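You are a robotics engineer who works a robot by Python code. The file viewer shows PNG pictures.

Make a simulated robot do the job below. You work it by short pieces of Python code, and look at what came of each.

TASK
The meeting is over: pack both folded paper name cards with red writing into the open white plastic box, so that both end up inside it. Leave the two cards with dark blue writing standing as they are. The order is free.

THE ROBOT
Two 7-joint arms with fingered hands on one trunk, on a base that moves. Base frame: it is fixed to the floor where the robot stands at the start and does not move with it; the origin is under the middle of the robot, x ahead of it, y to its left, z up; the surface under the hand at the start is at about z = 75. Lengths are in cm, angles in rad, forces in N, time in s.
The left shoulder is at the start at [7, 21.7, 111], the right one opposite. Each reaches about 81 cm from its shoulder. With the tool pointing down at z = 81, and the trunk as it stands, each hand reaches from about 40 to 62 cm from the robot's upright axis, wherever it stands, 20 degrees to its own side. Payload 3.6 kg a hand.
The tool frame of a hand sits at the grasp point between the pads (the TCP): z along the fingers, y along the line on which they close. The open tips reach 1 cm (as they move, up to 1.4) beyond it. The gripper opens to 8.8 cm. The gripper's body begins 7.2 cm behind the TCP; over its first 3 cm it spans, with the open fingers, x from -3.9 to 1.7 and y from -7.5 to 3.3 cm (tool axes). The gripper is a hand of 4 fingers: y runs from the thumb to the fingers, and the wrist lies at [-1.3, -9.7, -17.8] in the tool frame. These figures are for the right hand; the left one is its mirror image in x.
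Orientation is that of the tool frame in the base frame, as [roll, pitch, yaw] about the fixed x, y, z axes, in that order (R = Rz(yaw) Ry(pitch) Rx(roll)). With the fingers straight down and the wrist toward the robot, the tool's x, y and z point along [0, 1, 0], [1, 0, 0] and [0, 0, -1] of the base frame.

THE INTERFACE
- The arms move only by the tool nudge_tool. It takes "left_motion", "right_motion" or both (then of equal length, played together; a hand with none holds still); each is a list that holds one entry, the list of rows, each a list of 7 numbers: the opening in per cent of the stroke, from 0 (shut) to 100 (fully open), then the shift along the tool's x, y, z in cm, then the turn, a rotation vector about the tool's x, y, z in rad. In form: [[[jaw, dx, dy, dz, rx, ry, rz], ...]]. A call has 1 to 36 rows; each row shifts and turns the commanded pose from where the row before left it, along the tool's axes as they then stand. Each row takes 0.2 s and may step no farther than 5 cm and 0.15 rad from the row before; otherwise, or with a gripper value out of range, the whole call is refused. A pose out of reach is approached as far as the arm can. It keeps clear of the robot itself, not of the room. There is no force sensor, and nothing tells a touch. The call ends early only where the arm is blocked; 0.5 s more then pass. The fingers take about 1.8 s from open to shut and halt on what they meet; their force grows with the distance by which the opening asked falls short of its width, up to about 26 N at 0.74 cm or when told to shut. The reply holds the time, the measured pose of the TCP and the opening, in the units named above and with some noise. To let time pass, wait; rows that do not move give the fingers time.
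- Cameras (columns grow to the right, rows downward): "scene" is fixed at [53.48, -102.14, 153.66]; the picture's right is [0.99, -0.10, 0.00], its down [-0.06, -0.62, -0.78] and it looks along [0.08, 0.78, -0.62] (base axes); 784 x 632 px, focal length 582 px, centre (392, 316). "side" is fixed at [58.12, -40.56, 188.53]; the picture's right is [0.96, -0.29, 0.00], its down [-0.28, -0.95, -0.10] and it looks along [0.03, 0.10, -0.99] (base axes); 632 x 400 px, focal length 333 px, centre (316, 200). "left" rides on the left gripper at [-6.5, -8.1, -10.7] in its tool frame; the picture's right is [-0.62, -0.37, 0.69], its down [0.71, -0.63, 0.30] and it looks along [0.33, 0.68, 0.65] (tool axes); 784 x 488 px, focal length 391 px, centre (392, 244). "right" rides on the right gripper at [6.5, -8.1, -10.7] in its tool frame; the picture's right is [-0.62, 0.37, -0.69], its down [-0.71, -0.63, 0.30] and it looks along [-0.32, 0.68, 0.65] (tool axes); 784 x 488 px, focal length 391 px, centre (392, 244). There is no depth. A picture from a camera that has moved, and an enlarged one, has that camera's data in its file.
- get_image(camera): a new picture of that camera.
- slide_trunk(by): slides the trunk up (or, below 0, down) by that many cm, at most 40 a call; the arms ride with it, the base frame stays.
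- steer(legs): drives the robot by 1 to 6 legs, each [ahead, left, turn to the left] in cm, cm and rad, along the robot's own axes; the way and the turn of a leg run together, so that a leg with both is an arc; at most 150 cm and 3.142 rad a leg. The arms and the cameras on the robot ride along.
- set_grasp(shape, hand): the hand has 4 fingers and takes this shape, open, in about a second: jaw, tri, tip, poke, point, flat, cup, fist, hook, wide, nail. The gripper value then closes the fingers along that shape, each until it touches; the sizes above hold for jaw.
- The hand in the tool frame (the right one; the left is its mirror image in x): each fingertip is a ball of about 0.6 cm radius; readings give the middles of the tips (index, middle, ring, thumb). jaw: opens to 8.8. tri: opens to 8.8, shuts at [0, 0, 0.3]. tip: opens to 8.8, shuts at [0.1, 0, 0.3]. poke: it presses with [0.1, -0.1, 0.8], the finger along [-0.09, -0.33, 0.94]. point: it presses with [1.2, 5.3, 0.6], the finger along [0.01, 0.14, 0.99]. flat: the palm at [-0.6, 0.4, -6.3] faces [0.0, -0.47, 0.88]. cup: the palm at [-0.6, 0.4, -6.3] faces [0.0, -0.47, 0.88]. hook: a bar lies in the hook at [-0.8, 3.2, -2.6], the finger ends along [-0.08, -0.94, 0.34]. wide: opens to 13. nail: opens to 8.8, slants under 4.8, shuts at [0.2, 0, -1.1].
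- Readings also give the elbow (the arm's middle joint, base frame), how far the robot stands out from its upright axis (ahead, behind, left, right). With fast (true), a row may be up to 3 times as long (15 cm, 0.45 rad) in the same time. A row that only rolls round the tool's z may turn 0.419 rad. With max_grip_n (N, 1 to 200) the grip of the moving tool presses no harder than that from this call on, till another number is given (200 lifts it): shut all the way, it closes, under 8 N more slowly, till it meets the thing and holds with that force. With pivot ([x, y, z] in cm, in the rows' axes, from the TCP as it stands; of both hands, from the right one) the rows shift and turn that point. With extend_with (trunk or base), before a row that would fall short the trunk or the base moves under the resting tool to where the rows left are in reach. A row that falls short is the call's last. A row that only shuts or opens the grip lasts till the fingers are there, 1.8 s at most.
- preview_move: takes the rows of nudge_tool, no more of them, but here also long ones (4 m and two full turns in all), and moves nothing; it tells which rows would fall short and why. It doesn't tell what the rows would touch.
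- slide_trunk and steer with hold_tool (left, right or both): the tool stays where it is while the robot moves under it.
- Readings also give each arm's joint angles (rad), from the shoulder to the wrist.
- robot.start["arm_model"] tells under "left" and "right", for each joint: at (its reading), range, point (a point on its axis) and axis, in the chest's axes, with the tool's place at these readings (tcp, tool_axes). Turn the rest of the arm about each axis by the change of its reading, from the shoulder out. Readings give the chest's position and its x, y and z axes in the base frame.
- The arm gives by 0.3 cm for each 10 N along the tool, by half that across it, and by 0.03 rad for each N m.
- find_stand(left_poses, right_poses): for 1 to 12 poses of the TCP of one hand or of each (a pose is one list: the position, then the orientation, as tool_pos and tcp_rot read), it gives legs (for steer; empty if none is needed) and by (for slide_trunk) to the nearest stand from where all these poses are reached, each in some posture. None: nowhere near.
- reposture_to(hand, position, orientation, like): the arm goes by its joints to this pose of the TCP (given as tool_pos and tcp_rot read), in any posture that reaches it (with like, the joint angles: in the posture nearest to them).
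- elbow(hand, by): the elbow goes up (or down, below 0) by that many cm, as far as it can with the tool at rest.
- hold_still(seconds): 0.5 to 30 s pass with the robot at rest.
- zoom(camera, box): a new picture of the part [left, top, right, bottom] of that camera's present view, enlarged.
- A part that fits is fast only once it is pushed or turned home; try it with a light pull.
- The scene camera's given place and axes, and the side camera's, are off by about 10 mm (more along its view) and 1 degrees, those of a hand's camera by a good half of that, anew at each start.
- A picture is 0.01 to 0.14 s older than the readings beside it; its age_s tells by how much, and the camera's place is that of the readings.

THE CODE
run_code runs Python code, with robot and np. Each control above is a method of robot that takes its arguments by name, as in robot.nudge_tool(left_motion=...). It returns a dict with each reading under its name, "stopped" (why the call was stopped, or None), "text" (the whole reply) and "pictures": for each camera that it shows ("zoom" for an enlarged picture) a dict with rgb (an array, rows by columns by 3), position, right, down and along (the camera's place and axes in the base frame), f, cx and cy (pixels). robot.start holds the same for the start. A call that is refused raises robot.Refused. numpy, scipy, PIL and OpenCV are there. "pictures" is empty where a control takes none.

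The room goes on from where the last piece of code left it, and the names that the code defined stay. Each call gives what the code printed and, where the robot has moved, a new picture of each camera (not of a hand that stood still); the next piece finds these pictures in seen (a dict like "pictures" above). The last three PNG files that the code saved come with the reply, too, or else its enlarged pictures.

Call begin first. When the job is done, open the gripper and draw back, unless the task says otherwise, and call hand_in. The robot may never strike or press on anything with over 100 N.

Request:
begin()

```text
The code runs in /workdir/runs/start0.
time: 0.0
left_tool_pos: [57.02, -0.25, 125.56]
left_tcp_rot: [-3.14, 0.0, 1.572]
left_width: 8.73
left_shape: jaw
left_fingertips: [[-0.54, 4.87, 0.26], [0.88, 5.02, 0.27], [2.3, 5.05, 0.01], [0.02, -5.07, 0.15]]
left_joint angles: [1.775, -0.12, -0.569, 0.977, 0.51, -2.002, 0.597]
left_elbow: [33.34, 17.17, 118.74]
right_tool_pos: [31.57, -43.55, 106.7]
right_tcp_rot: [3.141, 0.0, 1.572]
right_width: 8.77
right_shape: jaw
right_fingertips: [[0.51, 4.91, 0.19], [-0.89, 5.0, 0.23], [-2.33, 5.01, 0.04], [-0.01, -5.01, 0.09]]
right_joint angles: [-0.197, 0.93, 1.152, 2.281, 1.372, -1.981, 0.12]
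right_elbow: [5.33, -45.49, 96.7]
trunk travel left (down, up): [-60.0, 34.0]
robot x, y, heading: [0.08, 0.11, 0.003]
stands out: [63.4, 31.6, 37.3, 52.5]
chest position: [-0.03, -0.0, 111.01]
chest axes: [[1.0, 0.0, 0.0], [0.0, 1.0, 0.0], [0.0, 0.0, 1.0]]
at 0 s; pictures: scene, right, left, side
```

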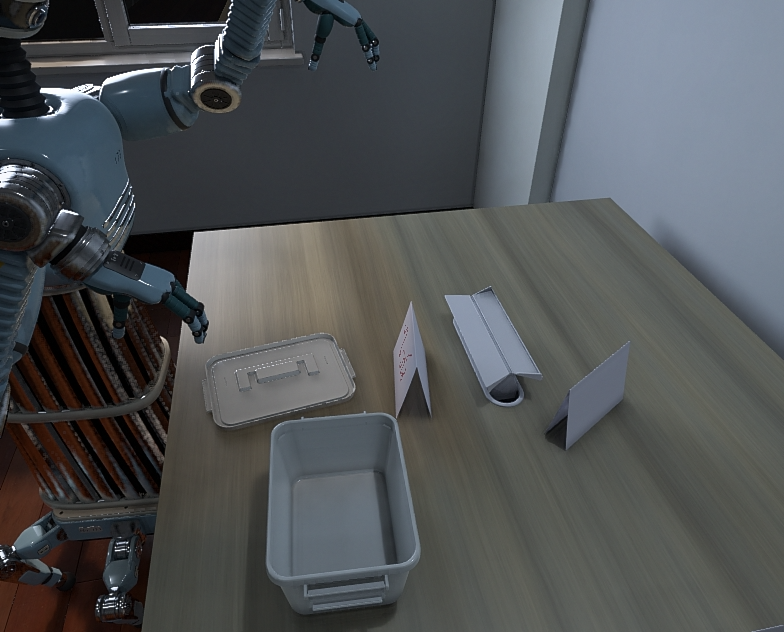

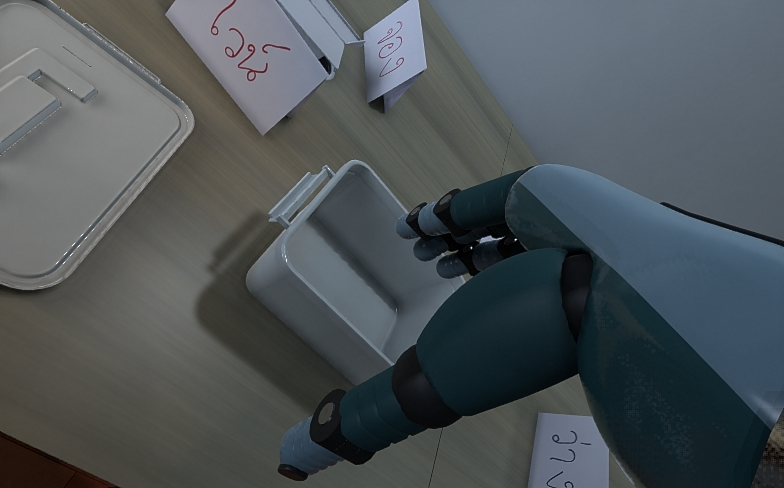

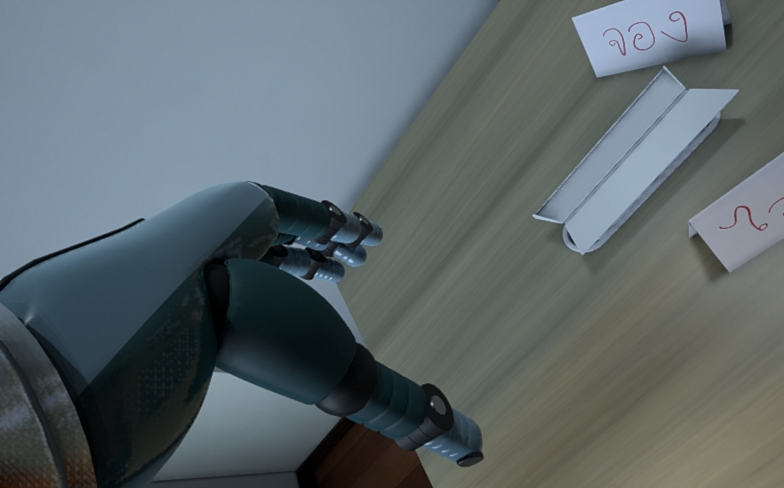

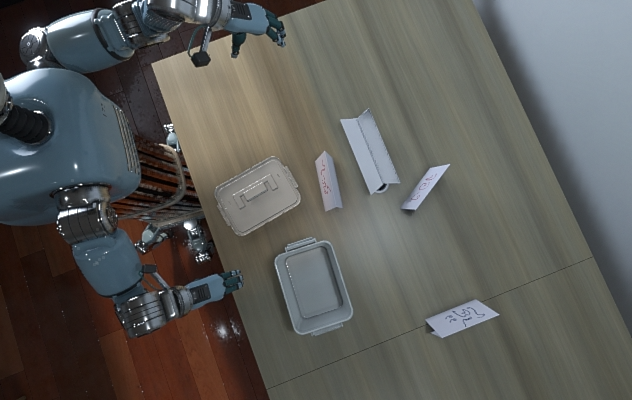

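```python
from PIL import Image
import json
print({k:(v if k not in('pictures',) else None) for k,v in robot.start.items() if k!='text'})
def sv(r,name):
    p=r['pictures']
    k=list(p.keys())[0]
    Image.fromarray(p[k]['rgb']).save(name)
    return p[k]
z1=sv(robot.zoom(camera='side',box=[290,90,470,230]),'z1.png')
z2=sv(robot.zoom(camera='scene',box=[370,260,650,470]),'z2.png')
z3=sv(robot.zoom(camera='side',box=[250,220,520,400]),'z3.png')
print({k:v for k,v in z1.items() if k!='rgb'}, z1['rgb'].shape)
```

```text
{'stopped': None, 'time': 0.0, 'left_tool_pos': [57.02, -0.25, 125.56], 'left_tcp_rot': [-3.14, 0.0, 1.572], 'left_width': 8.73, 'left_shape': 'jaw', 'left_fingertips': [[-0.54, 4.87, 0.26], [0.88, 5.02, 0.27], [2.3, 5.05, 0.01], [0.02, -5.07, 0.15]], 'left_joint angles': [1.775, -0.12, -0.569, 0.977, 0.51, -2.002, 0.597], 'left_elbow': [33.34, 17.17, 118.74], 'right_tool_pos': [31.57, -43.55, 106.7], 'right_tcp_rot': [3.141, 0.0, 1.572], 'right_width': 8.77, 'right_shape': 'jaw', 'right_fingertips': [[0.51, 4.91, 0.19], [-0.89, 5.0, 0.23], [-2.33, 5.01, 0.04], [-0.01, -5.01, 0.09]], 'right_joint angles': [-0.197, 0.93, 1.152, 2.281, 1.372, -1.981, 0.12], 'right_elbow': [5.33, -45.49, 96.7], 'trunk travel left (down, up)': [-60.0, 34.0], 'robot x, y, heading': [0.08, 0.11, 0.003], 'stands out': [63.4, 31.6, 37.3, 52.5], 'chest position': [-0.03, -0.0, 111.01], 'chest axes': [[1.0, 0.0, 0.0], [0.0, 1.0, 0.0], [0.0, 0.0, 1.0]], 'pictures': None, 'arm_model': {'left': {'at': [1.77483, -0.12025, -0.56845, 0.97756, 0.50981, -2.00224, 0.59673], 'range': [[-1.15192, 2.96706], [-0.40143, 2.56563], [-2.56563, 2.56563], [0.03491, 2.51327], [-2.86234, 2.86234], [-2.00713, 2.00713], [-3.00197, 3.00197]], 'point': [[7.0, 14.92, 0.0], [7.0, 21.72, 0.0], [15.08, 20.72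, 1.67], [33.26, 16.84, 7.94], [39.61, 12.15, 15.22], [47.28, 0.95, 32.47], [50.58, 0.95, 28.08]], 'axis': [[0.0, -1.0, 0.0], [-0.2026, 0.0, 0.9793], [-0.9722, 0.1199, -0.2011], [0.0101, -0.8366, -0.5477], [-0.3495, 0.5102, -0.7858], [-0.4484, -0.8275, -0.3379], [-0.6012, -0.0006, 0.7991]], 'slides': [False, False, False, False, False, False, False], 'tcp': [56.95, -0.3, 14.68], 'tool_axes': [[-0.0008, 1.0, 0.0001], [1.0, 0.0008, -0.0008], [-0.0008, 0.0001, -1.0]]}, 'right': {'at': [-0.1967, 0.93078, 1.15139, 2.28132, 1.372, -1.98077, 0.12008], 'range': [[-1.15192, 2.96706], [-0.40143, 2.56563], [-2.56563, 2.56563], [0.03491, 2.51327], [-2.86234, 2.86234], [-2.00713, 2.00713], [-3.00197, 3.00197]], 'point': [[7.0, -14.92, 0.0], [7.0, -21.72, 0.0], [6.03, -28.39, -4.87], [5.34, -45.54, -14.37], [11.15, -47.22, -5.5], [21.85, -44.81, 13.51], [25.16, -44.81, 9.12]], 'axis': [[0.0, -1.0, 0.0], [-0.9807, 0.0, 0.1954], [-0.1167, -0.8021, -0.5857], [-0.8319, -0.2432, 0.4988], [0.4873, 0.1097, 0.8663], [0.0959, -0.9928, 0.0718], [0.6018, 0.0004, -0.7987]], 'slides': [False, False, False, False, False, False, False], 'tcp': [31.53, -43.54, -4.27], 'tool_axes': [[-0.0003, 1.0, 0.0003], [1.0, 0.0003, -0.0001], [-0.0001, 0.0003, -1.0]]}}}
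{'position': array([ 58.12, -40.56, 188.53]), 'right': array([ 0.9584, -0.2854,  0.    ]), 'down': array([-0.284 , -0.9535, -0.1012]), 'along': array([ 0.0289,  0.097 , -0.9949]), 'f': 951.7, 'cx': 133.1, 'cy': 314.3, 'age_s': 0.09} (400, 632, 3)
at 0 s; pictures: z1.png, z2.png, z3.png
```

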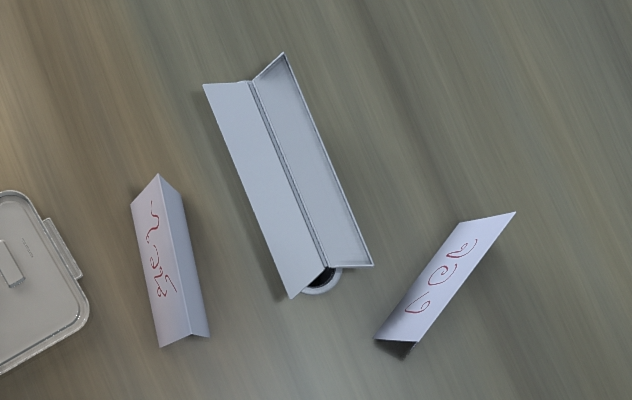

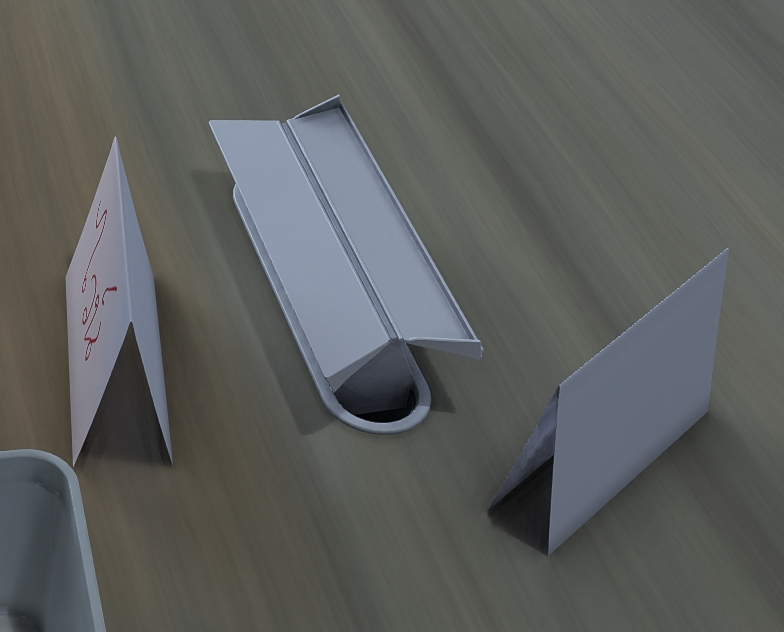

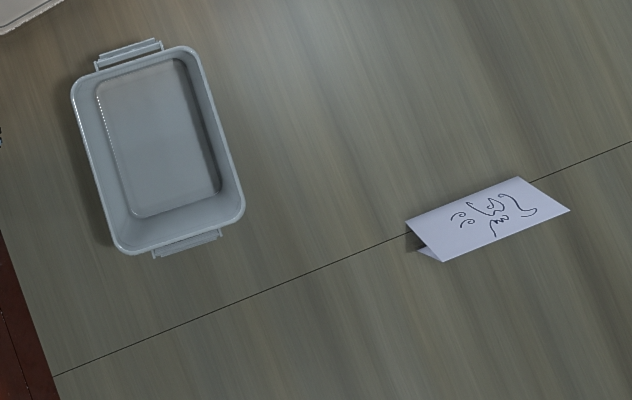

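```python
def ray(c,u,v):
    d=np.array(c['along'])+np.array(c['right'])*(u-c['cx'])/c['f']+np.array(c['down'])*(v-c['cy'])/c['f']
    return np.array(c['position'],float),d/np.linalg.norm(d)
def tri(*obs):
    A=np.zeros((3,3));b=np.zeros(3)
    rs=[ray(*o) for o in obs]
    for p,d in rs:
        M=np.eye(3)-np.outer(d,d);A+=M;b+=M@p
    x=np.linalg.solve(A,b)
    e=[np.linalg.norm(np.cross(x-p,d)) for p,d in rs]
    return np.round(x,2),np.round(e,2)
def onz(c,u,v,z):
    p,d=ray(c,u,v);return np.round(p+d*(z-p[2])/d[2],2)
def proj(c,x):
    r=np.array(x)-np.array(c['position']);z=r@np.array(c['along'])
    return np.array([c['cx']+c['f']*(r@np.array(c['right']))/z,c['cy']+c['f']*(r@np.array(c['down']))/z])
P0=robot.start['pictures']
print('A')
for n,a,b in [('ridge far',(115,137),(158,174)),('ridge near',(132,320),(191,334)),('nl',(74,466),(161,347)),('nr',(172,464),(209,336)),('fl',(66,277),(131,204))]:
    print(n,tri((z2,*a),(z1,*b)))
print('B')
for n,a,b in [('ridge far',(727,248),(516,212)),('ridge near',(560,386),(417,342)),('nl',(488,511),(374,338)),('nr',(549,555),(403,360))]:
    print(n,tri((z2,*a),(z1,*b)))
print('hatch')
for n,a,b in [('a',(209,121),(203,84)),('b',(339,96),(283,52)),('c',(482,345),(373,265)),('d',(328,378),(290,298))]:
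    print(n,tri((z2,*a),(z1,*b)))
z4=sv(robot.zoom(camera='scene',box=[220,390,480,632]),'z4.png')
z5=sv(robot.zoom(camera='side',box=[250,230,400,345]),'z5.png')
print('blue',[onz(z3,*q,75) for q in [(407,221),(517,177),(443,262),(570,210)]])
print('right cam blue',[onz(P0['right'],*q,z) for q in [(539,413),(585,417)] for z in (75,85)])
```

```text
A
ridge far (array([ 66.79, -17.2 ,  89.33]), array([1.03, 1.03]))
ridge near (array([ 65.37, -34.52,  89.19]), array([0.86, 0.86]))
nl (array([ 62.33, -34.24,  76.81]), array([1.08, 1.08]))
nr (array([ 68.28, -34.59,  76.69]), array([0.93, 0.93]))
fl (array([ 63.73, -16.88,  76.99]), array([1.16, 1.16]))
B
ridge far (array([102.13, -31.83,  89.23]), array([0.85, 0.85]))
ridge near (array([ 87.97, -41.99,  89.09]), array([0.69, 0.69]))
nl (array([ 86.78, -40.27,  76.75]), array([0.96, 0.96]))
nr (array([ 89.37, -43.71,  76.52]), array([0.89, 0.89]))
hatch
a (array([75.33, -6.98, 82.57]), array([1.13, 1.13]))
b (array([85.04, -6.33, 83.69]), array([1.04, 1.04]))
c (array([ 87.66, -32.48,  83.08]), array([0.83, 0.83]))
d (array([ 77.84, -33.34,  82.04]), array([0.83, 0.83]))
blue [array([ 84.92, -77.89,  75.  ]), array([102.72, -76.53,  75.  ]), array([ 88.15, -84.99,  75.  ]), array([108.69, -83.31,  75.  ])]
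right cam blue [array([  67.63, -106.69,   75.  ]), array([ 57.17, -90.23,  85.  ]), array([  78.86, -126.51,   75.  ]), array([  65.76, -105.38,   85.  ])]
at 0 s; pictures: z4.png, z5.png
```

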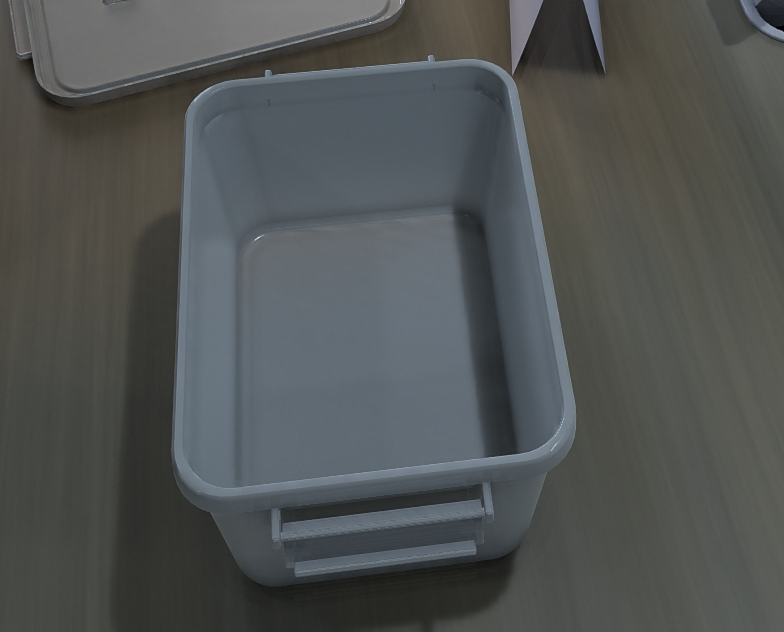

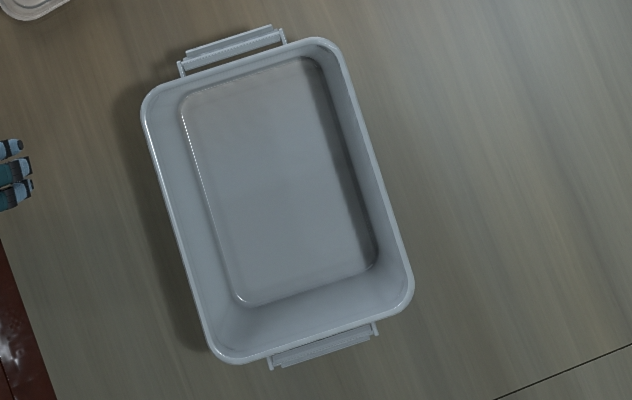

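```python
for n,a,b in [('fl hinge',(268,73),(179,64)),('fr',(431,58),(282,30)),('nl',(276,511),(270,366)),('nr',(486,486),(376,333)),
              ('rim fl',(197,92),(147,93)),('rim fr',(507,68),(333,41)),('rim nl',(184,487),(221,359)),('rim nr',(568,448),(411,303)),('floor fl',(248,240),(184,95)),('floor fr',(472,212),(318,60))]:
    print(n,tri((z4,*a),(z5,*b)))
z6=sv(robot.zoom(camera='scene',box=[90,260,240,380]),'z6.png')
z7=sv(robot.zoom(camera='side',box=[170,250,270,314]),'z7.png')
z8=sv(robot.zoom(camera='side',box=[200,0,320,76]),'z8.png')
from scipy.spatial.transform import Rotation as Rot
def Rm(rpy): return Rot.from_euler('xyz',rpy).as_matrix()
def tips(r,h):
    return np.array(r[h+'_tool_pos'])+np.array(r[h+'_fingertips'])@Rm(r[h+'_tcp_rot']).T
for c,h in [(z6,'right'),(z7,'right'),(z8,'left')]:
    print([np.round(proj(c,t)) for t in tips(robot.start,h)])
```

```text
fl hinge (array([ 47.15, -42.12,  87.44]), array([0.98, 0.98]))
fr (array([ 56.53, -41.81,  87.34]), array([0.97, 0.97]))
nl (array([ 47.81, -68.31,  88.25]), array([0.77, 0.77]))
nr (array([ 57.07, -68.18,  88.35]), array([0.79, 0.79]))
rim fl (array([ 43.59, -43.74,  88.09]), array([1.28, 1.28]))
rim fr (array([ 60.6 , -43.93,  88.36]), array([0.82, 0.82]))
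rim nl (array([ 43.87, -66.69,  88.04]), array([0.91, 0.91]))
rim nr (array([ 60.77, -66.72,  88.2 ]), array([0.62, 0.62]))
floor fl (array([ 45.32, -45.28,  76.33]), array([1.35, 1.35]))
floor fr (array([ 58.7 , -45.6 ,  77.66]), array([1.2, 1.2]))
[array([634., 360.]), array([630., 398.]), array([621., 431.]), array([207., 398.])]
[array([399., 121.]), array([411., 155.]), array([420., 192.]), array([154., 209.])]
[array([408., 198.]), array([401., 164.]), array([391., 126.]), array([152., 254.])]
at 0 s; pictures: z6.png, z7.png, z8.png
```

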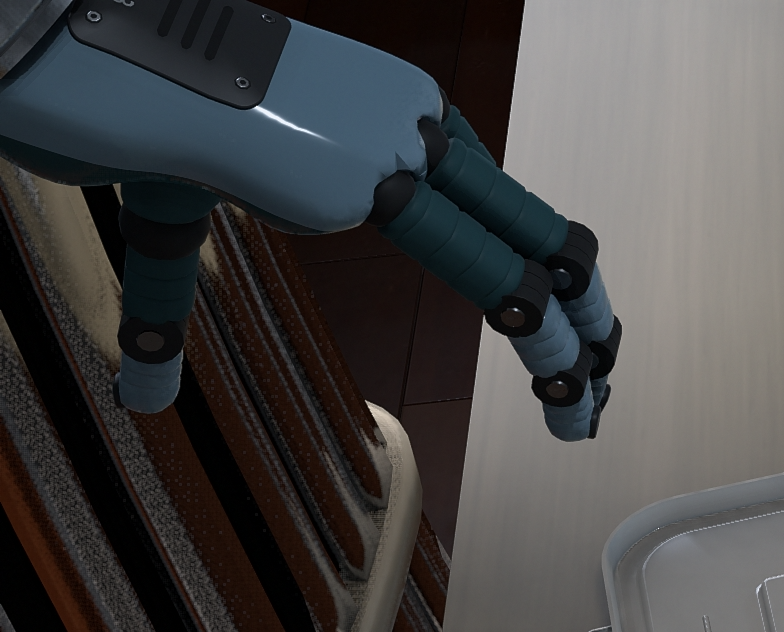

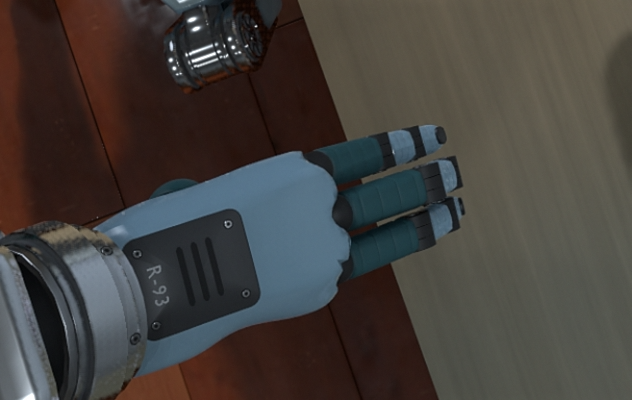

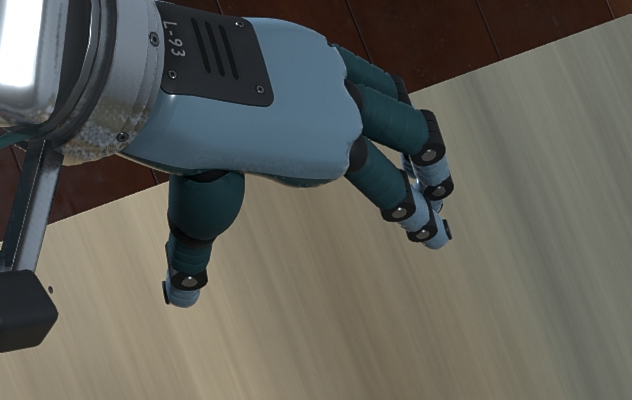

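```python
S=P0['scene'];D=P0['side']
print('corner FL',tri((S,193,232),(D,152,63)))
print('front edge',onz(S,143,631,75),onz(D,272,399,75),onz(D,152,63,75),onz(S,193,232,75))
print('corner far',onz(S,610,198,75),onz(S,783,363,75),onz(D,473,1,75),onz(D,631,345,75))
def rpy(R): return list(Rot.from_matrix(R).as_euler('xyz'))
def Rdown(a,tilt=0,lean=0):
    # tool y along heading a; tilt about tool y; lean about tool x
    y=np.array([np.cos(a),np.sin(a),0]);z=np.array([0,0,-1.]);x=np.cross(y,z)
    R=np.column_stack([x,y,z])
    return R@Rot.from_rotvec([0,tilt,0]).as_matrix()@Rot.from_rotvec([lean,0,0]).as_matrix()
print(rpy(Rdown(0)))
for nm,p,R in [('A',[66,-26,85],Rdown(-0.08)),('box',[52,-55,86],Rdown(0)),('B',[95,-37,85],Rdown(-0.95)),('Bt',[95,-37,85],Rdown(-0.95,0.6))]:
    for h in ['right','left']:
        try:
            r=robot.find_stand(**{h+'_poses':[list(p)+rpy(R)]})
            print(nm,h,r['text'])
        except Exception as e: print(nm,h,e)
z9=sv(robot.zoom(camera='scene',box=[0,200,400,632]),'z9.png')
z10=sv(robot.zoom(camera='side',box=[0,60,300,300]),'z10.png')
```

```text
corner FL (array([18.09, 32.76, 77.62]), array([1.99, 1.99]))
front edge [ 24.91 -65.25  75.  ] [ 29.36 -87.35  75.  ] [19.28 34.43 75.  ] [14.64 38.04 75.  ]
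corner far [132.84  45.59  75.  ] [138.97 -26.05  75.  ] [137.13  24.09  75.  ] [ 146.81 -104.81   75.  ]
[np.float64(3.141592653589793), np.float64(0.0), np.float64(1.5707963267948966)]
A right legs: [[7.5, 0.0, 0.0]]
by: 0.0
A left legs: [[0.0, -15.0, 0.0], [0.0, 0.0, -0.524]]
by: 0.0
box right legs: [[7.5, 0.0, 0.0]]
by: 0.0
box left legs: [[0.0, -30.0, 0.0], [0.0, 0.0, -0.524]]
by: 0.0
B right legs: None
by: None
B left legs: None
by: None
Bt right legs: None
by: None
Bt left legs: None
by: None
at 0 s; pictures: scene, side, z9.png, z10.png
```

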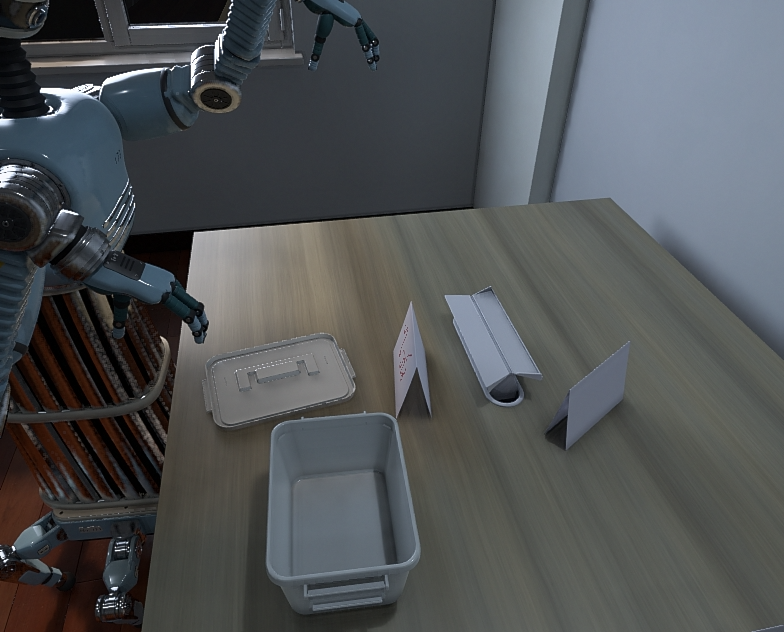

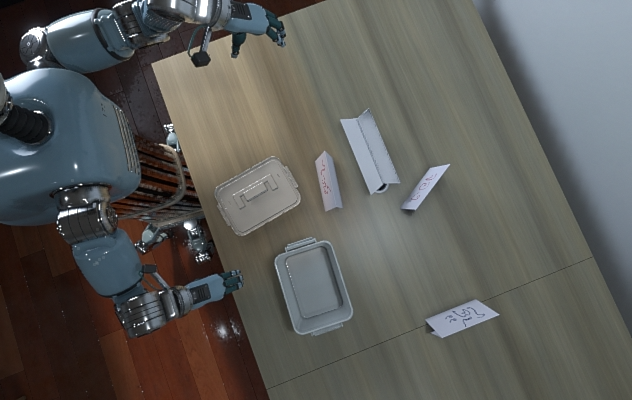

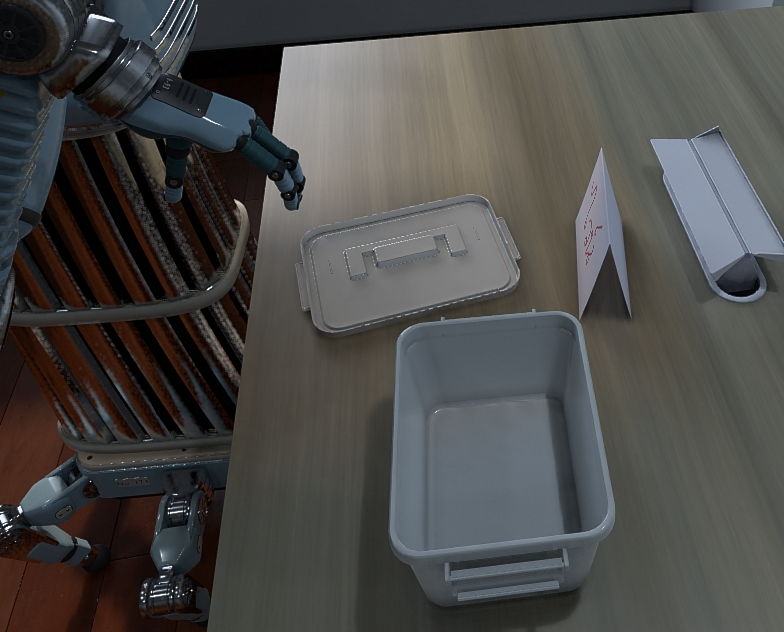

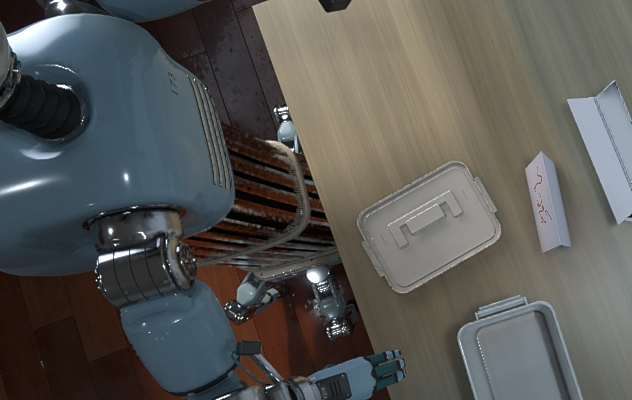

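```python
from scipy.optimize import least_squares
ST=robot.start
def pose(r,h='right'): return np.array(r[h+'_tool_pos'],float),Rm(r[h+'_tcp_rot'])
def rows_to(p0,R0,p1,R1,jaw,step=3.0,astep=0.1,n=None):
    p1=np.array(p1,float)
    rv=Rot.from_matrix(R0.T@R1).as_rotvec()
    if n is None: n=int(max(1,np.ceil(np.linalg.norm(p1-p0)/step),np.ceil(np.linalg.norm(rv)/astep)))
    out=[]
    for i in range(n):
        Ri=R0@Rot.from_rotvec(rv*i/n).as_matrix()
        d=Ri.T@(p1-p0)/n
        out.append([float(jaw)]+[float(v) for v in d]+[float(v) for v in rv/n])
    return out
def path_rows(wps,jaw,h='right',**k):
    p,R=pose(ST,h);rows=[]
    for p1,R1 in wps:
        rows+=rows_to(p,R,p1,R1,jaw,**k);p,R=np.array(p1,float),R1
    return rows
def show(r,h='right'):
    print('t',r['time'],'stopped',r['stopped'],'pos',r[h+'_tool_pos'],'rot',r[h+'_tcp_rot'],'w',r[h+'_width'],'\n q',r[h+'_joint angles'],'elbow',r[h+'_elbow'],'base',r['robot x, y, heading'],'chest',r['chest position'],'\n tips',r[h+'_fingertips'])
def go(wps,jaw,h='right',grip=None,**k):
    global ST
    rows=path_rows(wps,jaw,h,**k)
    while rows:
        kw={h+'_motion':[rows[:36]]}
        if grip: kw['max_grip_n']=grip
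        ST=robot.nudge_tool(**kw);rows=rows[36:]
        if ST['stopped']: break
    show(ST,h);return ST
def prev(wps,h='right',**k):
    rows=path_rows(wps,100,h,**k)
    print(robot.preview_move(**{h+'_motion':[rows]})['text'])
AM=robot.start['arm_model']
def fk(q,h='right'):
    m=AM[h];R=np.eye(3);t=np.zeros(3);pts=[]
    for i in range(7):
        a=np.array(m['axis'][i]);p=np.array(m['point'][i])
        pts.append(R@p+t)
        Ri=Rot.from_rotvec(a/np.linalg.norm(a)*(q[i]-m['at'][i])).as_matrix()
        t=t+R@(p-Ri@p);R=R@Ri
    return R@np.array(m['tcp'])+t,R@np.array(m['tool_axes']).T,pts
def ik(p,R,base=(0,0,0),cz=111,h='right',q0=None,tries=1,marg=0.03):
    Rb=Rot.from_rotvec([0,0,base[2]]).as_matrix()
    pl=Rb.T@(np.array(p)-np.array([base[0],base[1],cz]));Rl=Rb.T@R
    rg=np.array(AM[h]['range']);lo=rg[:,0]+marg;hi=rg[:,1]-marg
    best=None;rs=np.random.RandomState(0)
    for k in range(tries):
        qq=np.clip(np.array(q0 if q0 is not None else ST[h+'_joint angles']),lo+1e-3,hi-1e-3) if k==0 else rs.uniform(lo,hi)
        def f(q):
            a,b,_=fk(q,h)
            return np.r_[a-pl,20*Rot.from_matrix(Rl.T@b).as_rotvec(),0.02*(q-qq)]
        s=least_squares(f,qq,bounds=(lo,hi),max_nfev=60)
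        e=np.linalg.norm(s.fun[:6])
        if best is None or e<best[0]: best=(e,s.x)
        if e<0.05:break
    el=Rb@fk(best[1],h)[2][3]+np.array([base[0],base[1],cz])
    return round(best[0],2),np.round(best[1],2),np.round(el,1)
for p in ([60,-28,105],[66,-26,95],[66,-26,85],[52,-55,100],[52,-55,86]):
    print(p,ik(p,Rdown(-0.08),tries=3))
prev([([55,-35,106],Rdown(-0.08)),([66,-26,100],Rdown(-0.08)),([66,-26,85],Rdown(-0.08))])
```

```text
[60, -28, 105] (np.float64(0.0), array([-0.64,  2.29,  0.68,  1.64,  1.7 , -0.92,  0.73]), array([ 20.6, -41.4, 125.3]))
[66, -26, 95] (np.float64(0.0), array([-1.03,  2.43,  0.8 ,  1.41,  1.58, -0.76,  0.81]), array([ 27.1, -38.3, 120.8]))
[66, -26, 85] (np.float64(0.0), array([ 0.81,  0.6 , -0.61,  1.37,  0.58, -1.25,  0.47]), array([ 25.9, -36. ,  96.4]))
[52, -55, 100] (np.float64(0.0), array([ 0.48,  1.27,  0.01,  1.43,  1.24, -1.37, -0.07]), array([ 13.4, -48.2, 105. ]))
[52, -55, 86] (np.float64(0.0), array([ 0.24,  0.84,  0.33,  1.42,  0.88, -1.31, -0.26]), array([ 13.8, -43. ,  94.4]))
every row is in reach
right fingertips at the last pose, as now bent (base frame): [[70.9, -25.9, 84.8], [70.9, -27.3, 84.7], [70.8, -28.7, 85.0], [61.0, -25.6, 84.9]]
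at 0 s; pictures: scene, side
```

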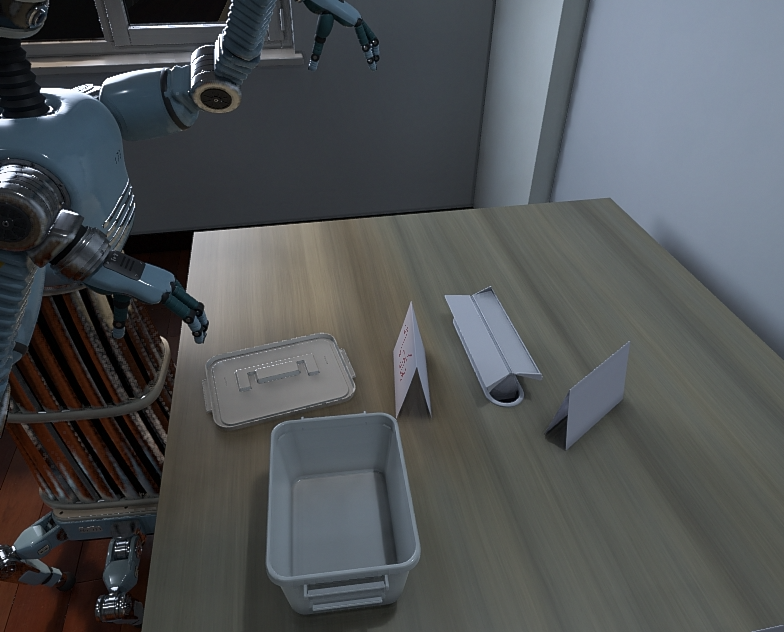

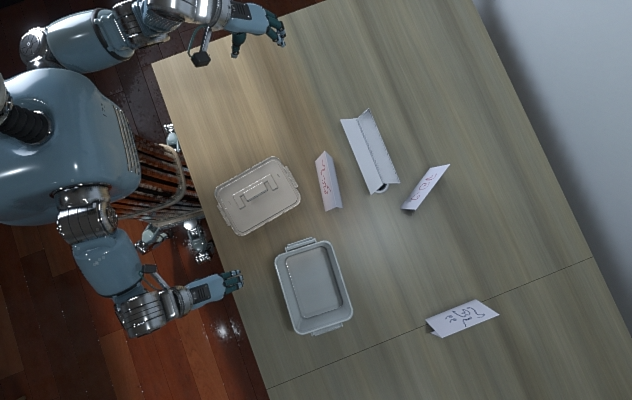

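```python
V={}
V[0]=dict(st=robot.start,pics=robot.start['pictures'])
r=go([([50,-60,104],Rdown(0))],100)
def snap(k,cams=('right',)):
    V[k]=dict(st=ST,pics={c:list(robot.get_image(camera=c)['pictures'].values())[0] for c in cams})
    return V[k]['pics']
snap(1)
def zoom_at(cam,X,half,name):
    c=P0[cam];u,v=proj(c,X);H,W=c['rgb'].shape[:2]
    hw=half;hh=half*H/W
    u=min(max(u,hw),W-hw);v=min(max(v,hh),H-hh)
    return sv(robot.zoom(camera=cam,box=[int(u-hw),int(v-hh),int(u+hw),int(v+hh)]),name)
za=zoom_at('scene',ST['right_tool_pos'],80,'za.png')
print([np.round(proj(za,t)) for t in tips(ST,'right')])
print([np.round(proj(V[1]['pics']['right'],t)) for t in tips(ST,'right')])
```

```text
t 2.3 stopped None pos [50.18, -59.94, 104.11] rot [-3.14, 0.0, 1.572] w 8.76 
 q [-0.403, 1.709, 0.581, 1.194, 1.826, -1.164, -0.326] elbow [11.02, -48.92, 115.05] base [0.08, 0.11, 0.003] chest [0.02, 0.11, 111.14] 
 tips [[0.51, 4.91, 0.19], [-0.89, 5.0, 0.23], [-2.33, 5.01, 0.04], [-0.01, -5.01, 0.09]]
[array([612., 287.]), array([620., 336.]), array([625., 382.]), array([165., 337.])]
[array([415., 232.]), array([433., 252.]), array([453., 272.]), array([315., 454.])]
at 2 s; pictures: scene, right, side, za.png
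```

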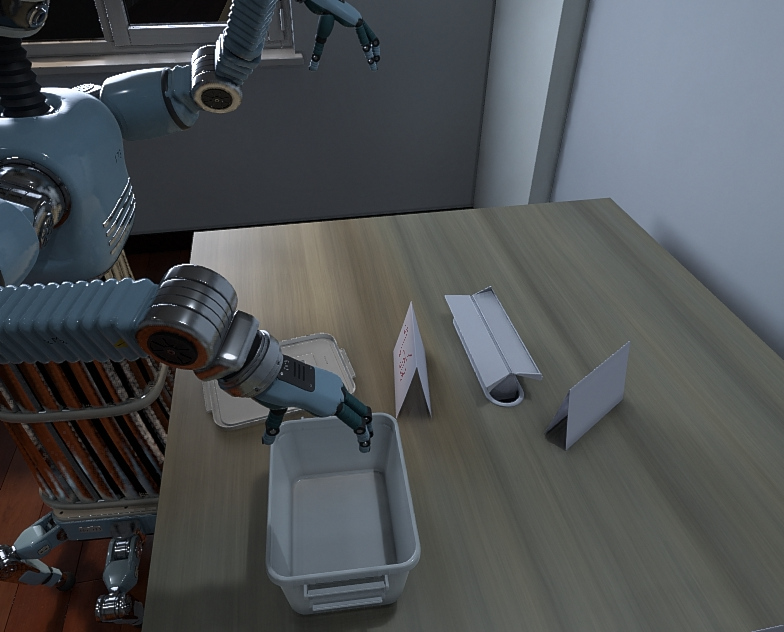

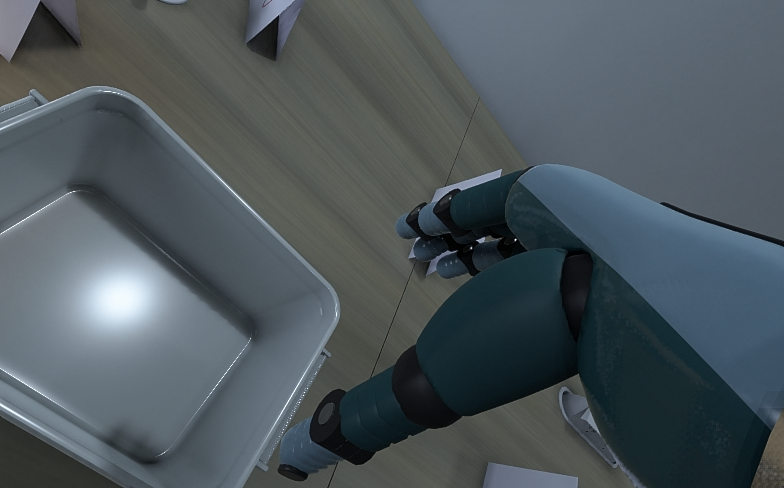

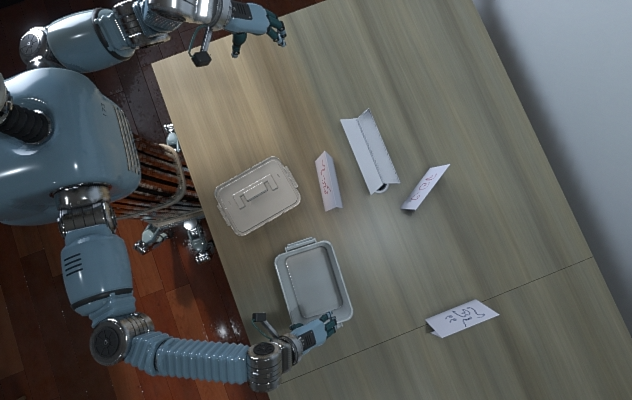

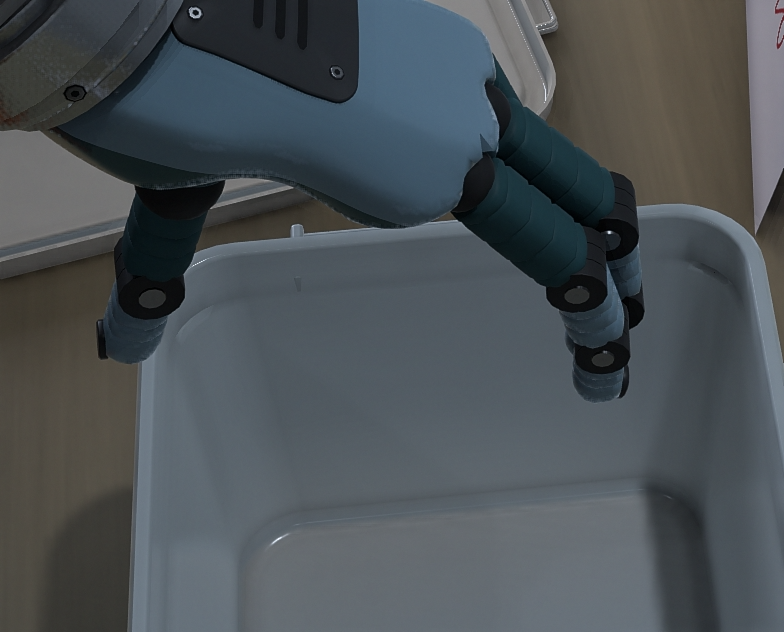

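```python
r=go([([60,-24,103],Rdown(0))],100)
snap(2)
zb=zoom_at('scene',ST['right_tool_pos'],70,'zb.png')
zc=zoom_at('side',np.array(ST['right_tool_pos'])+[-4,0,4],53,'zc.png')
for c in (zb,zc): print([np.round(proj(c,t)) for t in tips(ST,'right')])
```

```text
t 6.2 stopped None pos [59.92, -24.22, 103.0] rot [3.141, 0.0, 1.572] w 8.76 
 q [-0.695, 2.334, 0.696, 1.688, 1.681, -0.857, 0.766] elbow [21.66, -40.71, 125.51] base [0.08, 0.11, 0.003] chest [-0.12, -0.07, 111.28] 
 tips [[0.51, 4.91, 0.19], [-0.89, 5.0, 0.23], [-2.33, 5.01, 0.04], [-0.01, -5.01, 0.09]]
[array([561., 305.]), array([571., 332.]), array([578., 354.]), array([217., 331.])]
[array([520., 152.]), array([531., 182.]), array([541., 212.]), array([306., 227.])]
at 6 s; pictures: scene, right, side, zb.png, zc.png
```

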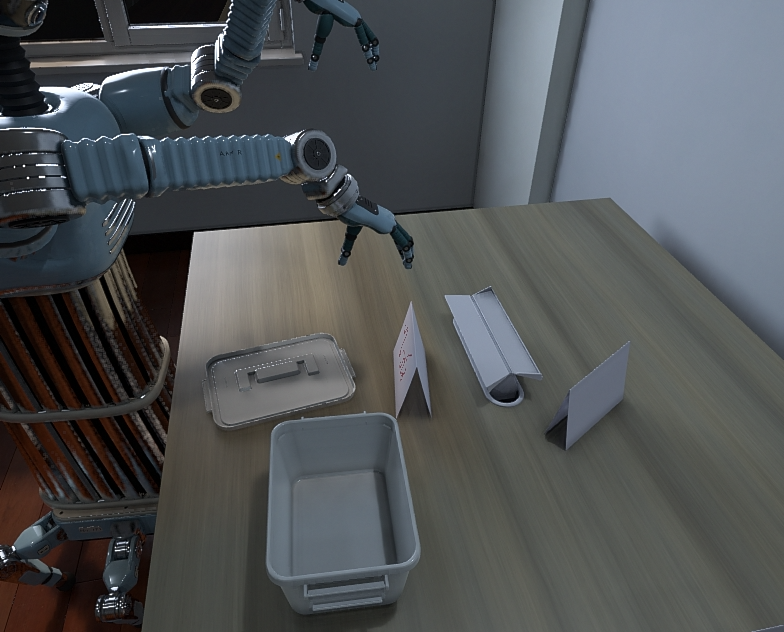

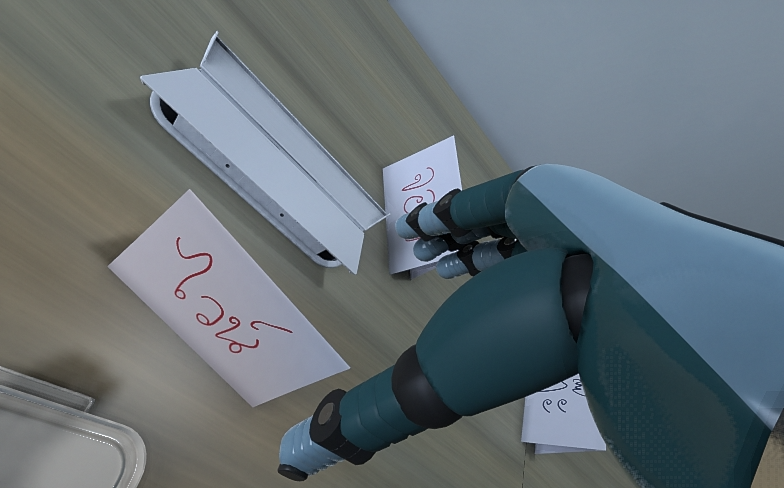

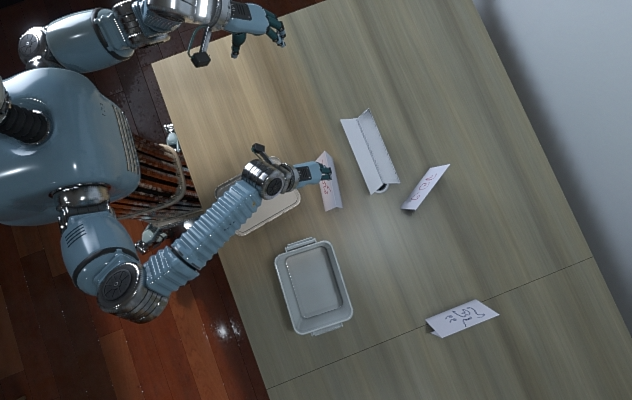

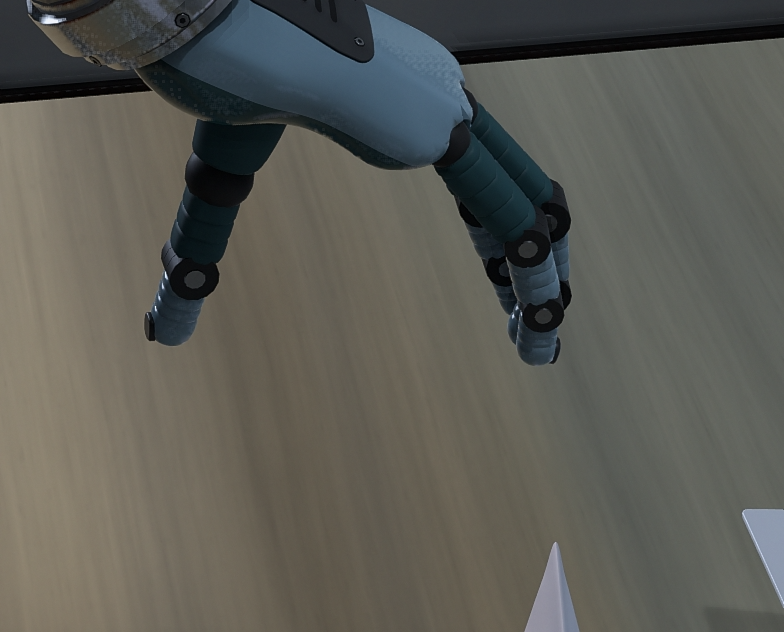

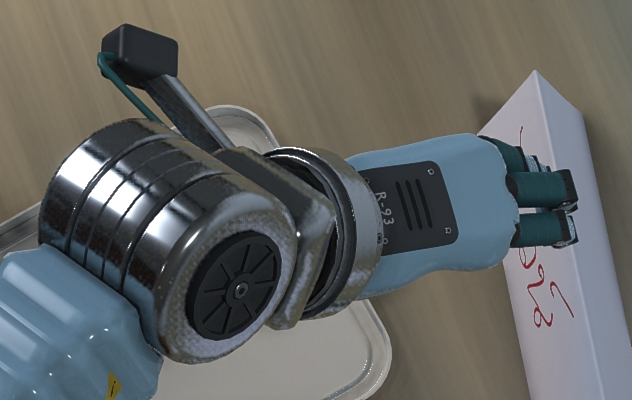

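```python
R0c=V[0]['pics']['right'];R1c=V[1]['pics']['right'];R2c=V[2]['pics']['right'];L0c=V[0]['pics']['left']
OBS=[]
def add(cam,c,d,s=1.5):
    for k,uv in d.items(): OBS.append((cam,c,k,uv,s))
add('scene',z2,dict(Arf=(115,137),Arn=(132,320),Anl=(74,466),Anr=(172,464),Afl=(66,277),Brf=(727,248),Brn=(560,386),Bnl=(488,511),Bnr=(549,555),Bfr=(709,410),ha=(209,121),hb=(339,96),hc=(482,345)),2)
add('side',z1,dict(Arf=(158,174),Arn=(191,334),Anl=(161,347),Anr=(209,336),Afl=(131,204),Afr=(181,195),Brf=(516,212),Brn=(417,342),Bnl=(374,338),Bnr=(403,360),Bfl=(461,222),ha=(203,84),hb=(283,52),hc=(373,265),hd=(290,298)),2)
add('scene',z4,dict(xfl=(268,73),xfr=(431,58),xnl=(276,511),xnr=(486,486)),4)
add('side',z5,dict(xfl=(179,64),xfr=(282,30),xnl=(270,366),xnr=(376,333)),4)
add('right',R0c,dict(Anl=(263,135),Afl=(166,14),Brn=(426,68),Bnl=(367,103),Bnr=(385,113),Bfl=(364,33),xfr=(327,167)))
add('right',R1c,dict(Anl=(9,62),Anr=(81,45),Bnl=(247,45),Bnr=(276,61)))
add('right',R1c,dict(xfr=(33,92),xnr=(329,355),xnl=(265,469)),3)
add('right',R2c,dict(Arf=(190,190),Arn=(350,369),Afl=(108,266),Anl=(254,406),ha=(140,77),hb=(217,32),hc=(389,214),hd=(356,274),Brf=(454,136),Bfl=(384,167),Bnl=(390,274)))
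add('left',L0c,dict(Brf=(572,18),Bfl=(597,77),Bnl=(725,49),hb=(533,216),hc=(665,66),hd=(738,90),ha=(583,254),Arf=(689,222),Afl=(729,272)))
add('scene',S,dict(TC=(193,232)));add('side',D,dict(TC=(152,63)))
# hand-fixed features
HOBS=[('scene',z6,0,'right','s1',(242,83)),('scene',za,1,'right','s1',(336,72)),('scene',zb,2,'right','s1',(359,41)),('side',z7,0,'right','s1',(246,293)),('side',zc,2,'right','s1',(448,230)),
('scene',z6,0,'right','s2',(268,18)),('side',z7,0,'right','s2',(228,224)),('side',zc,2,'right','s2',(431,172)),('side',z8,0,'left','s2',(261,89)),('side',z8,0,'left','s1',(238,23)),
('scene',z6,0,'right','tj',(150,341)),('scene',za,1,'right','tj',(152,298)),('scene',zb,2,'right','tj',(194,279)),
('scene',z6,0,'right','rj',(558,389)),('scene',za,1,'right','rj',(602,359)),('scene',zb,2,'right','rj',(543,316)),
('scene',z6,0,'right',3,(148,390)),('scene',za,1,'right',3,(130,338)),('scene',zb,2,'right',3,(173,327)),
('scene',z6,0,'right',2,(569,420)),('scene',za,1,'right',2,(597,378)),('scene',zb,2,'right',2,(535,346)),
('side',z8,0,'left',3,(183,293)),('side',z8,0,'left',0,(434,235)),('side',z7,0,'right',0,(430,137)),
('scene',S,0,'left',3,(314,65)),
('right',R0c,0,'right',0,(408,226)),('right',R0c,0,'right',1,(426,250)),('right',R0c,0,'right',2,(449,267)),('right',R0c,0,'right',3,(300,452))]
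CN=['scene','side','right','left']
def corr(c,x):
    M=np.column_stack([c['right'],c['down'],c['along']])
    M2=M@Rot.from_rotvec(x[3:]).as_matrix()
    o=dict(c);o['position']=np.array(c['position'])+M@x[:3];o['right'],o['down'],o['along']=M2.T
    return o
def bundle():
    names=sorted({o[2] for o in OBS});hn=['s1','s2','tj','rj']
    X0=[]
    for n in names:
        ob=[(o[1],*o[3]) for o in OBS if o[2]==n]
        X0.append(tri(*ob)[0] if len(ob)>1 else onz(*ob[0],75))
    x0=np.r_[np.zeros(24),np.ravel(X0),[-2,-2,-9,0,-2,-9,-.6,-4.5,-2,-3,5,-1.5]]
    base=[n for n in names if n[0] in 'AB' and n[1]!='r']
    def f(x):
        cx={n:x[6*i:6*i+6] for i,n in enumerate(CN)}
        X={n:x[24+3*i:27+3*i] for i,n in enumerate(names)};H={n:x[-12:][3*i:3*i+3] for i,n in enumerate(hn)}
        e=[]
        for cam,c,k,uv,s in OBS: e+=list((proj(corr(c,cx[cam]),X[k])-uv)/s)
        for cam,c,v,h,k,uv in HOBS:
            st=V[v]['st'];p,R=pose(st,h)
            l=np.array(st[h+'_fingertips'][k]) if isinstance(k,int) else H[k]*([-1,1,1] if h=='left' else 1)
            e+=list((proj(corr(c,cx[cam]),p+R@l)-uv)/(5 if isinstance(k,int) else 3))
        for n in CN:
            s=1 if n in('scene','side') else .6
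            e+=list(cx[n][:3]/(s*np.array([1,1,1.5])))+list(cx[n][3:]/(s*.0175))
        zm=np.mean([X[n][2] for n in base])
        e+=[(X[n][2]-zm)/.15 for n in base+['TC']]
        return np.array(e)
    s=least_squares(f,x0,loss='soft_l1')
    x=s.x
    print('rms',np.sqrt(np.mean(s.fun**2)),'max',np.abs(s.fun).max())
    for i,o in enumerate(OBS):
        if np.abs(s.fun[2*i:2*i+2]).max()>2: print(o[0],o[2],o[3],s.fun[2*i:2*i+2].round(1))
    return {n:x[6*i:6*i+6] for i,n in enumerate(CN)},{n:x[24+3*i:27+3*i] for i,n in enumerate(names)}
CX,X=bundle()
for k,v in CX.items(): print(k,v[:3].round(2),np.degrees(v[3:]).round(2))
for k,v in X.items(): print(k,v.round(2))
```

```text
rms 0.3646420778828828 max 1.3583093752124147
scene [-0.95  0.38  0.61] [ 0.14  1.36 -0.18]
side [-0.89 -0.46 -1.25] [0.29 0.05 0.06]
right [0.43 0.03 0.23] [ 0.06 -0.02  0.25]
left [-0.18 -0.49 -1.11] [ 0.33 -0.37 -0.15]
Afl [ 64.59 -15.15  75.27]
Afr [ 70.8  -15.86  75.28]
Anl [ 62.97 -33.06  75.28]
Anr [ 69.15 -33.54  75.32]
Arf [ 67.65 -15.47  87.74]
Arn [ 65.95 -33.37  87.84]
Bfl [102.61 -28.93  75.3 ]
Bfr [105.21 -32.54  75.28]
Bnl [ 87.9  -39.36  75.29]
Bnr [ 90.47 -42.92  75.25]
Brf [103.66 -30.81  88.01]
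Brn [ 89.07 -41.1   87.84]
TC [18.2  36.41 75.28]
ha [76.52 -5.05 80.85]
hb [86.57 -4.37 81.99]
hc [ 88.8  -31.53  81.85]
hd [ 78.63 -32.27  81.11]
xfl [ 47.36 -41.08  86.18]
xfr [ 56.91 -40.79  86.07]
xnl [ 47.74 -67.67  87.22]
xnr [ 57.06 -67.58  87.19]
at 6 s; pictures: none, as the robot has not moved
```

```python
def C(cam,c): return corr(c,CX[cam])
cs4,cs5=C('scene',z4),C('side',z5)
for n,a,b in [('rim fl',(197,92),(147,93)),('rim fr',(507,68),(333,41)),('rim nl',(184,487),(221,359)),('rim nr',(568,448),(411,303))]:
    print(n,tri((cs4,*a),(cs5,*b)))
print('floor side',[onz(cs5,*q,75.7) for q in [(181,110),(233,290),(200,89),(295,58),(322,75),(377,255),(255,306),(362,274)]])
print('floor hand',[onz(C('right',R1c),*q,75.7) for q in [(0,235),(70,190),(100,193),(250,325),(247,345),(165,452),(120,450),(0,370)]])
print('rim inner side',[onz(cs5,*q,87) for q in [(147,120),(213,335),(170,88),(305,44),(338,65),(405,275),(245,357),(390,310)]])
print('table edge',onz(C('scene',S),143,631,75.3),onz(C('side',D),272,399,75.3),onz(C('side',D),152,63,75.3),onz(C('scene',S),193,232,75.3))
z9=sv(robot.zoom(camera='scene',box=[0,220,260,520]),'z9.png')
z10=sv(robot.zoom(camera='side',box=[70,110,250,270]),'z10.png')
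```

```text
rim fl (array([ 43.72, -42.69,  86.8 ]), array([0.29, 0.29]))
rim fr (array([ 61.01, -43.02,  87.18]), array([0.05, 0.05]))
rim nl (array([ 43.85, -66.08,  87.17]), array([0.1, 0.1]))
rim nr (array([ 60.94, -66.26,  87.39]), array([0.06, 0.06]))
floor side [array([ 45.29, -45.49,  75.7 ]), array([ 45.34, -63.22,  75.7 ]), array([ 47.62, -44.08,  75.7 ]), array([ 57.33, -43.87,  75.7 ]), array([ 59.38, -46.2 ,  75.7 ]), array([ 59.49, -64.05,  75.7 ]), array([ 46.93, -65.24,  75.7 ]), array([ 57.59, -65.33,  75.7 ])]
floor hand [array([ 52.01, -44.43,  75.7 ]), array([ 57.9 , -44.16,  75.7 ]), array([ 59.4 , -45.58,  75.7 ]), array([ 59.32, -63.61,  75.7 ]), array([ 57.57, -64.65,  75.7 ]), array([ 46.69, -64.67,  75.7 ]), array([ 45.26, -61.74,  75.7 ]), array([ 45.4 , -51.78,  75.7 ])]
rim inner side [array([ 43.4 , -44.92,  87.  ]), array([ 43.83, -64.02,  87.  ]), array([ 46.09, -42.84,  87.  ]), array([ 58.53, -42.57,  87.  ]), array([ 60.78, -45.15,  87.  ]), array([ 61.09, -63.97,  87.  ]), array([ 45.94, -66.55,  87.  ]), array([ 58.99, -66.39,  87.  ])]
table edge [ 26.46 -65.07  75.3 ] [ 28.61 -86.49  75.3 ] [18.42 36.43 75.3 ] [18.11 36.36 75.3 ]
at 6 s; pictures: z9.png, z10.png
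```

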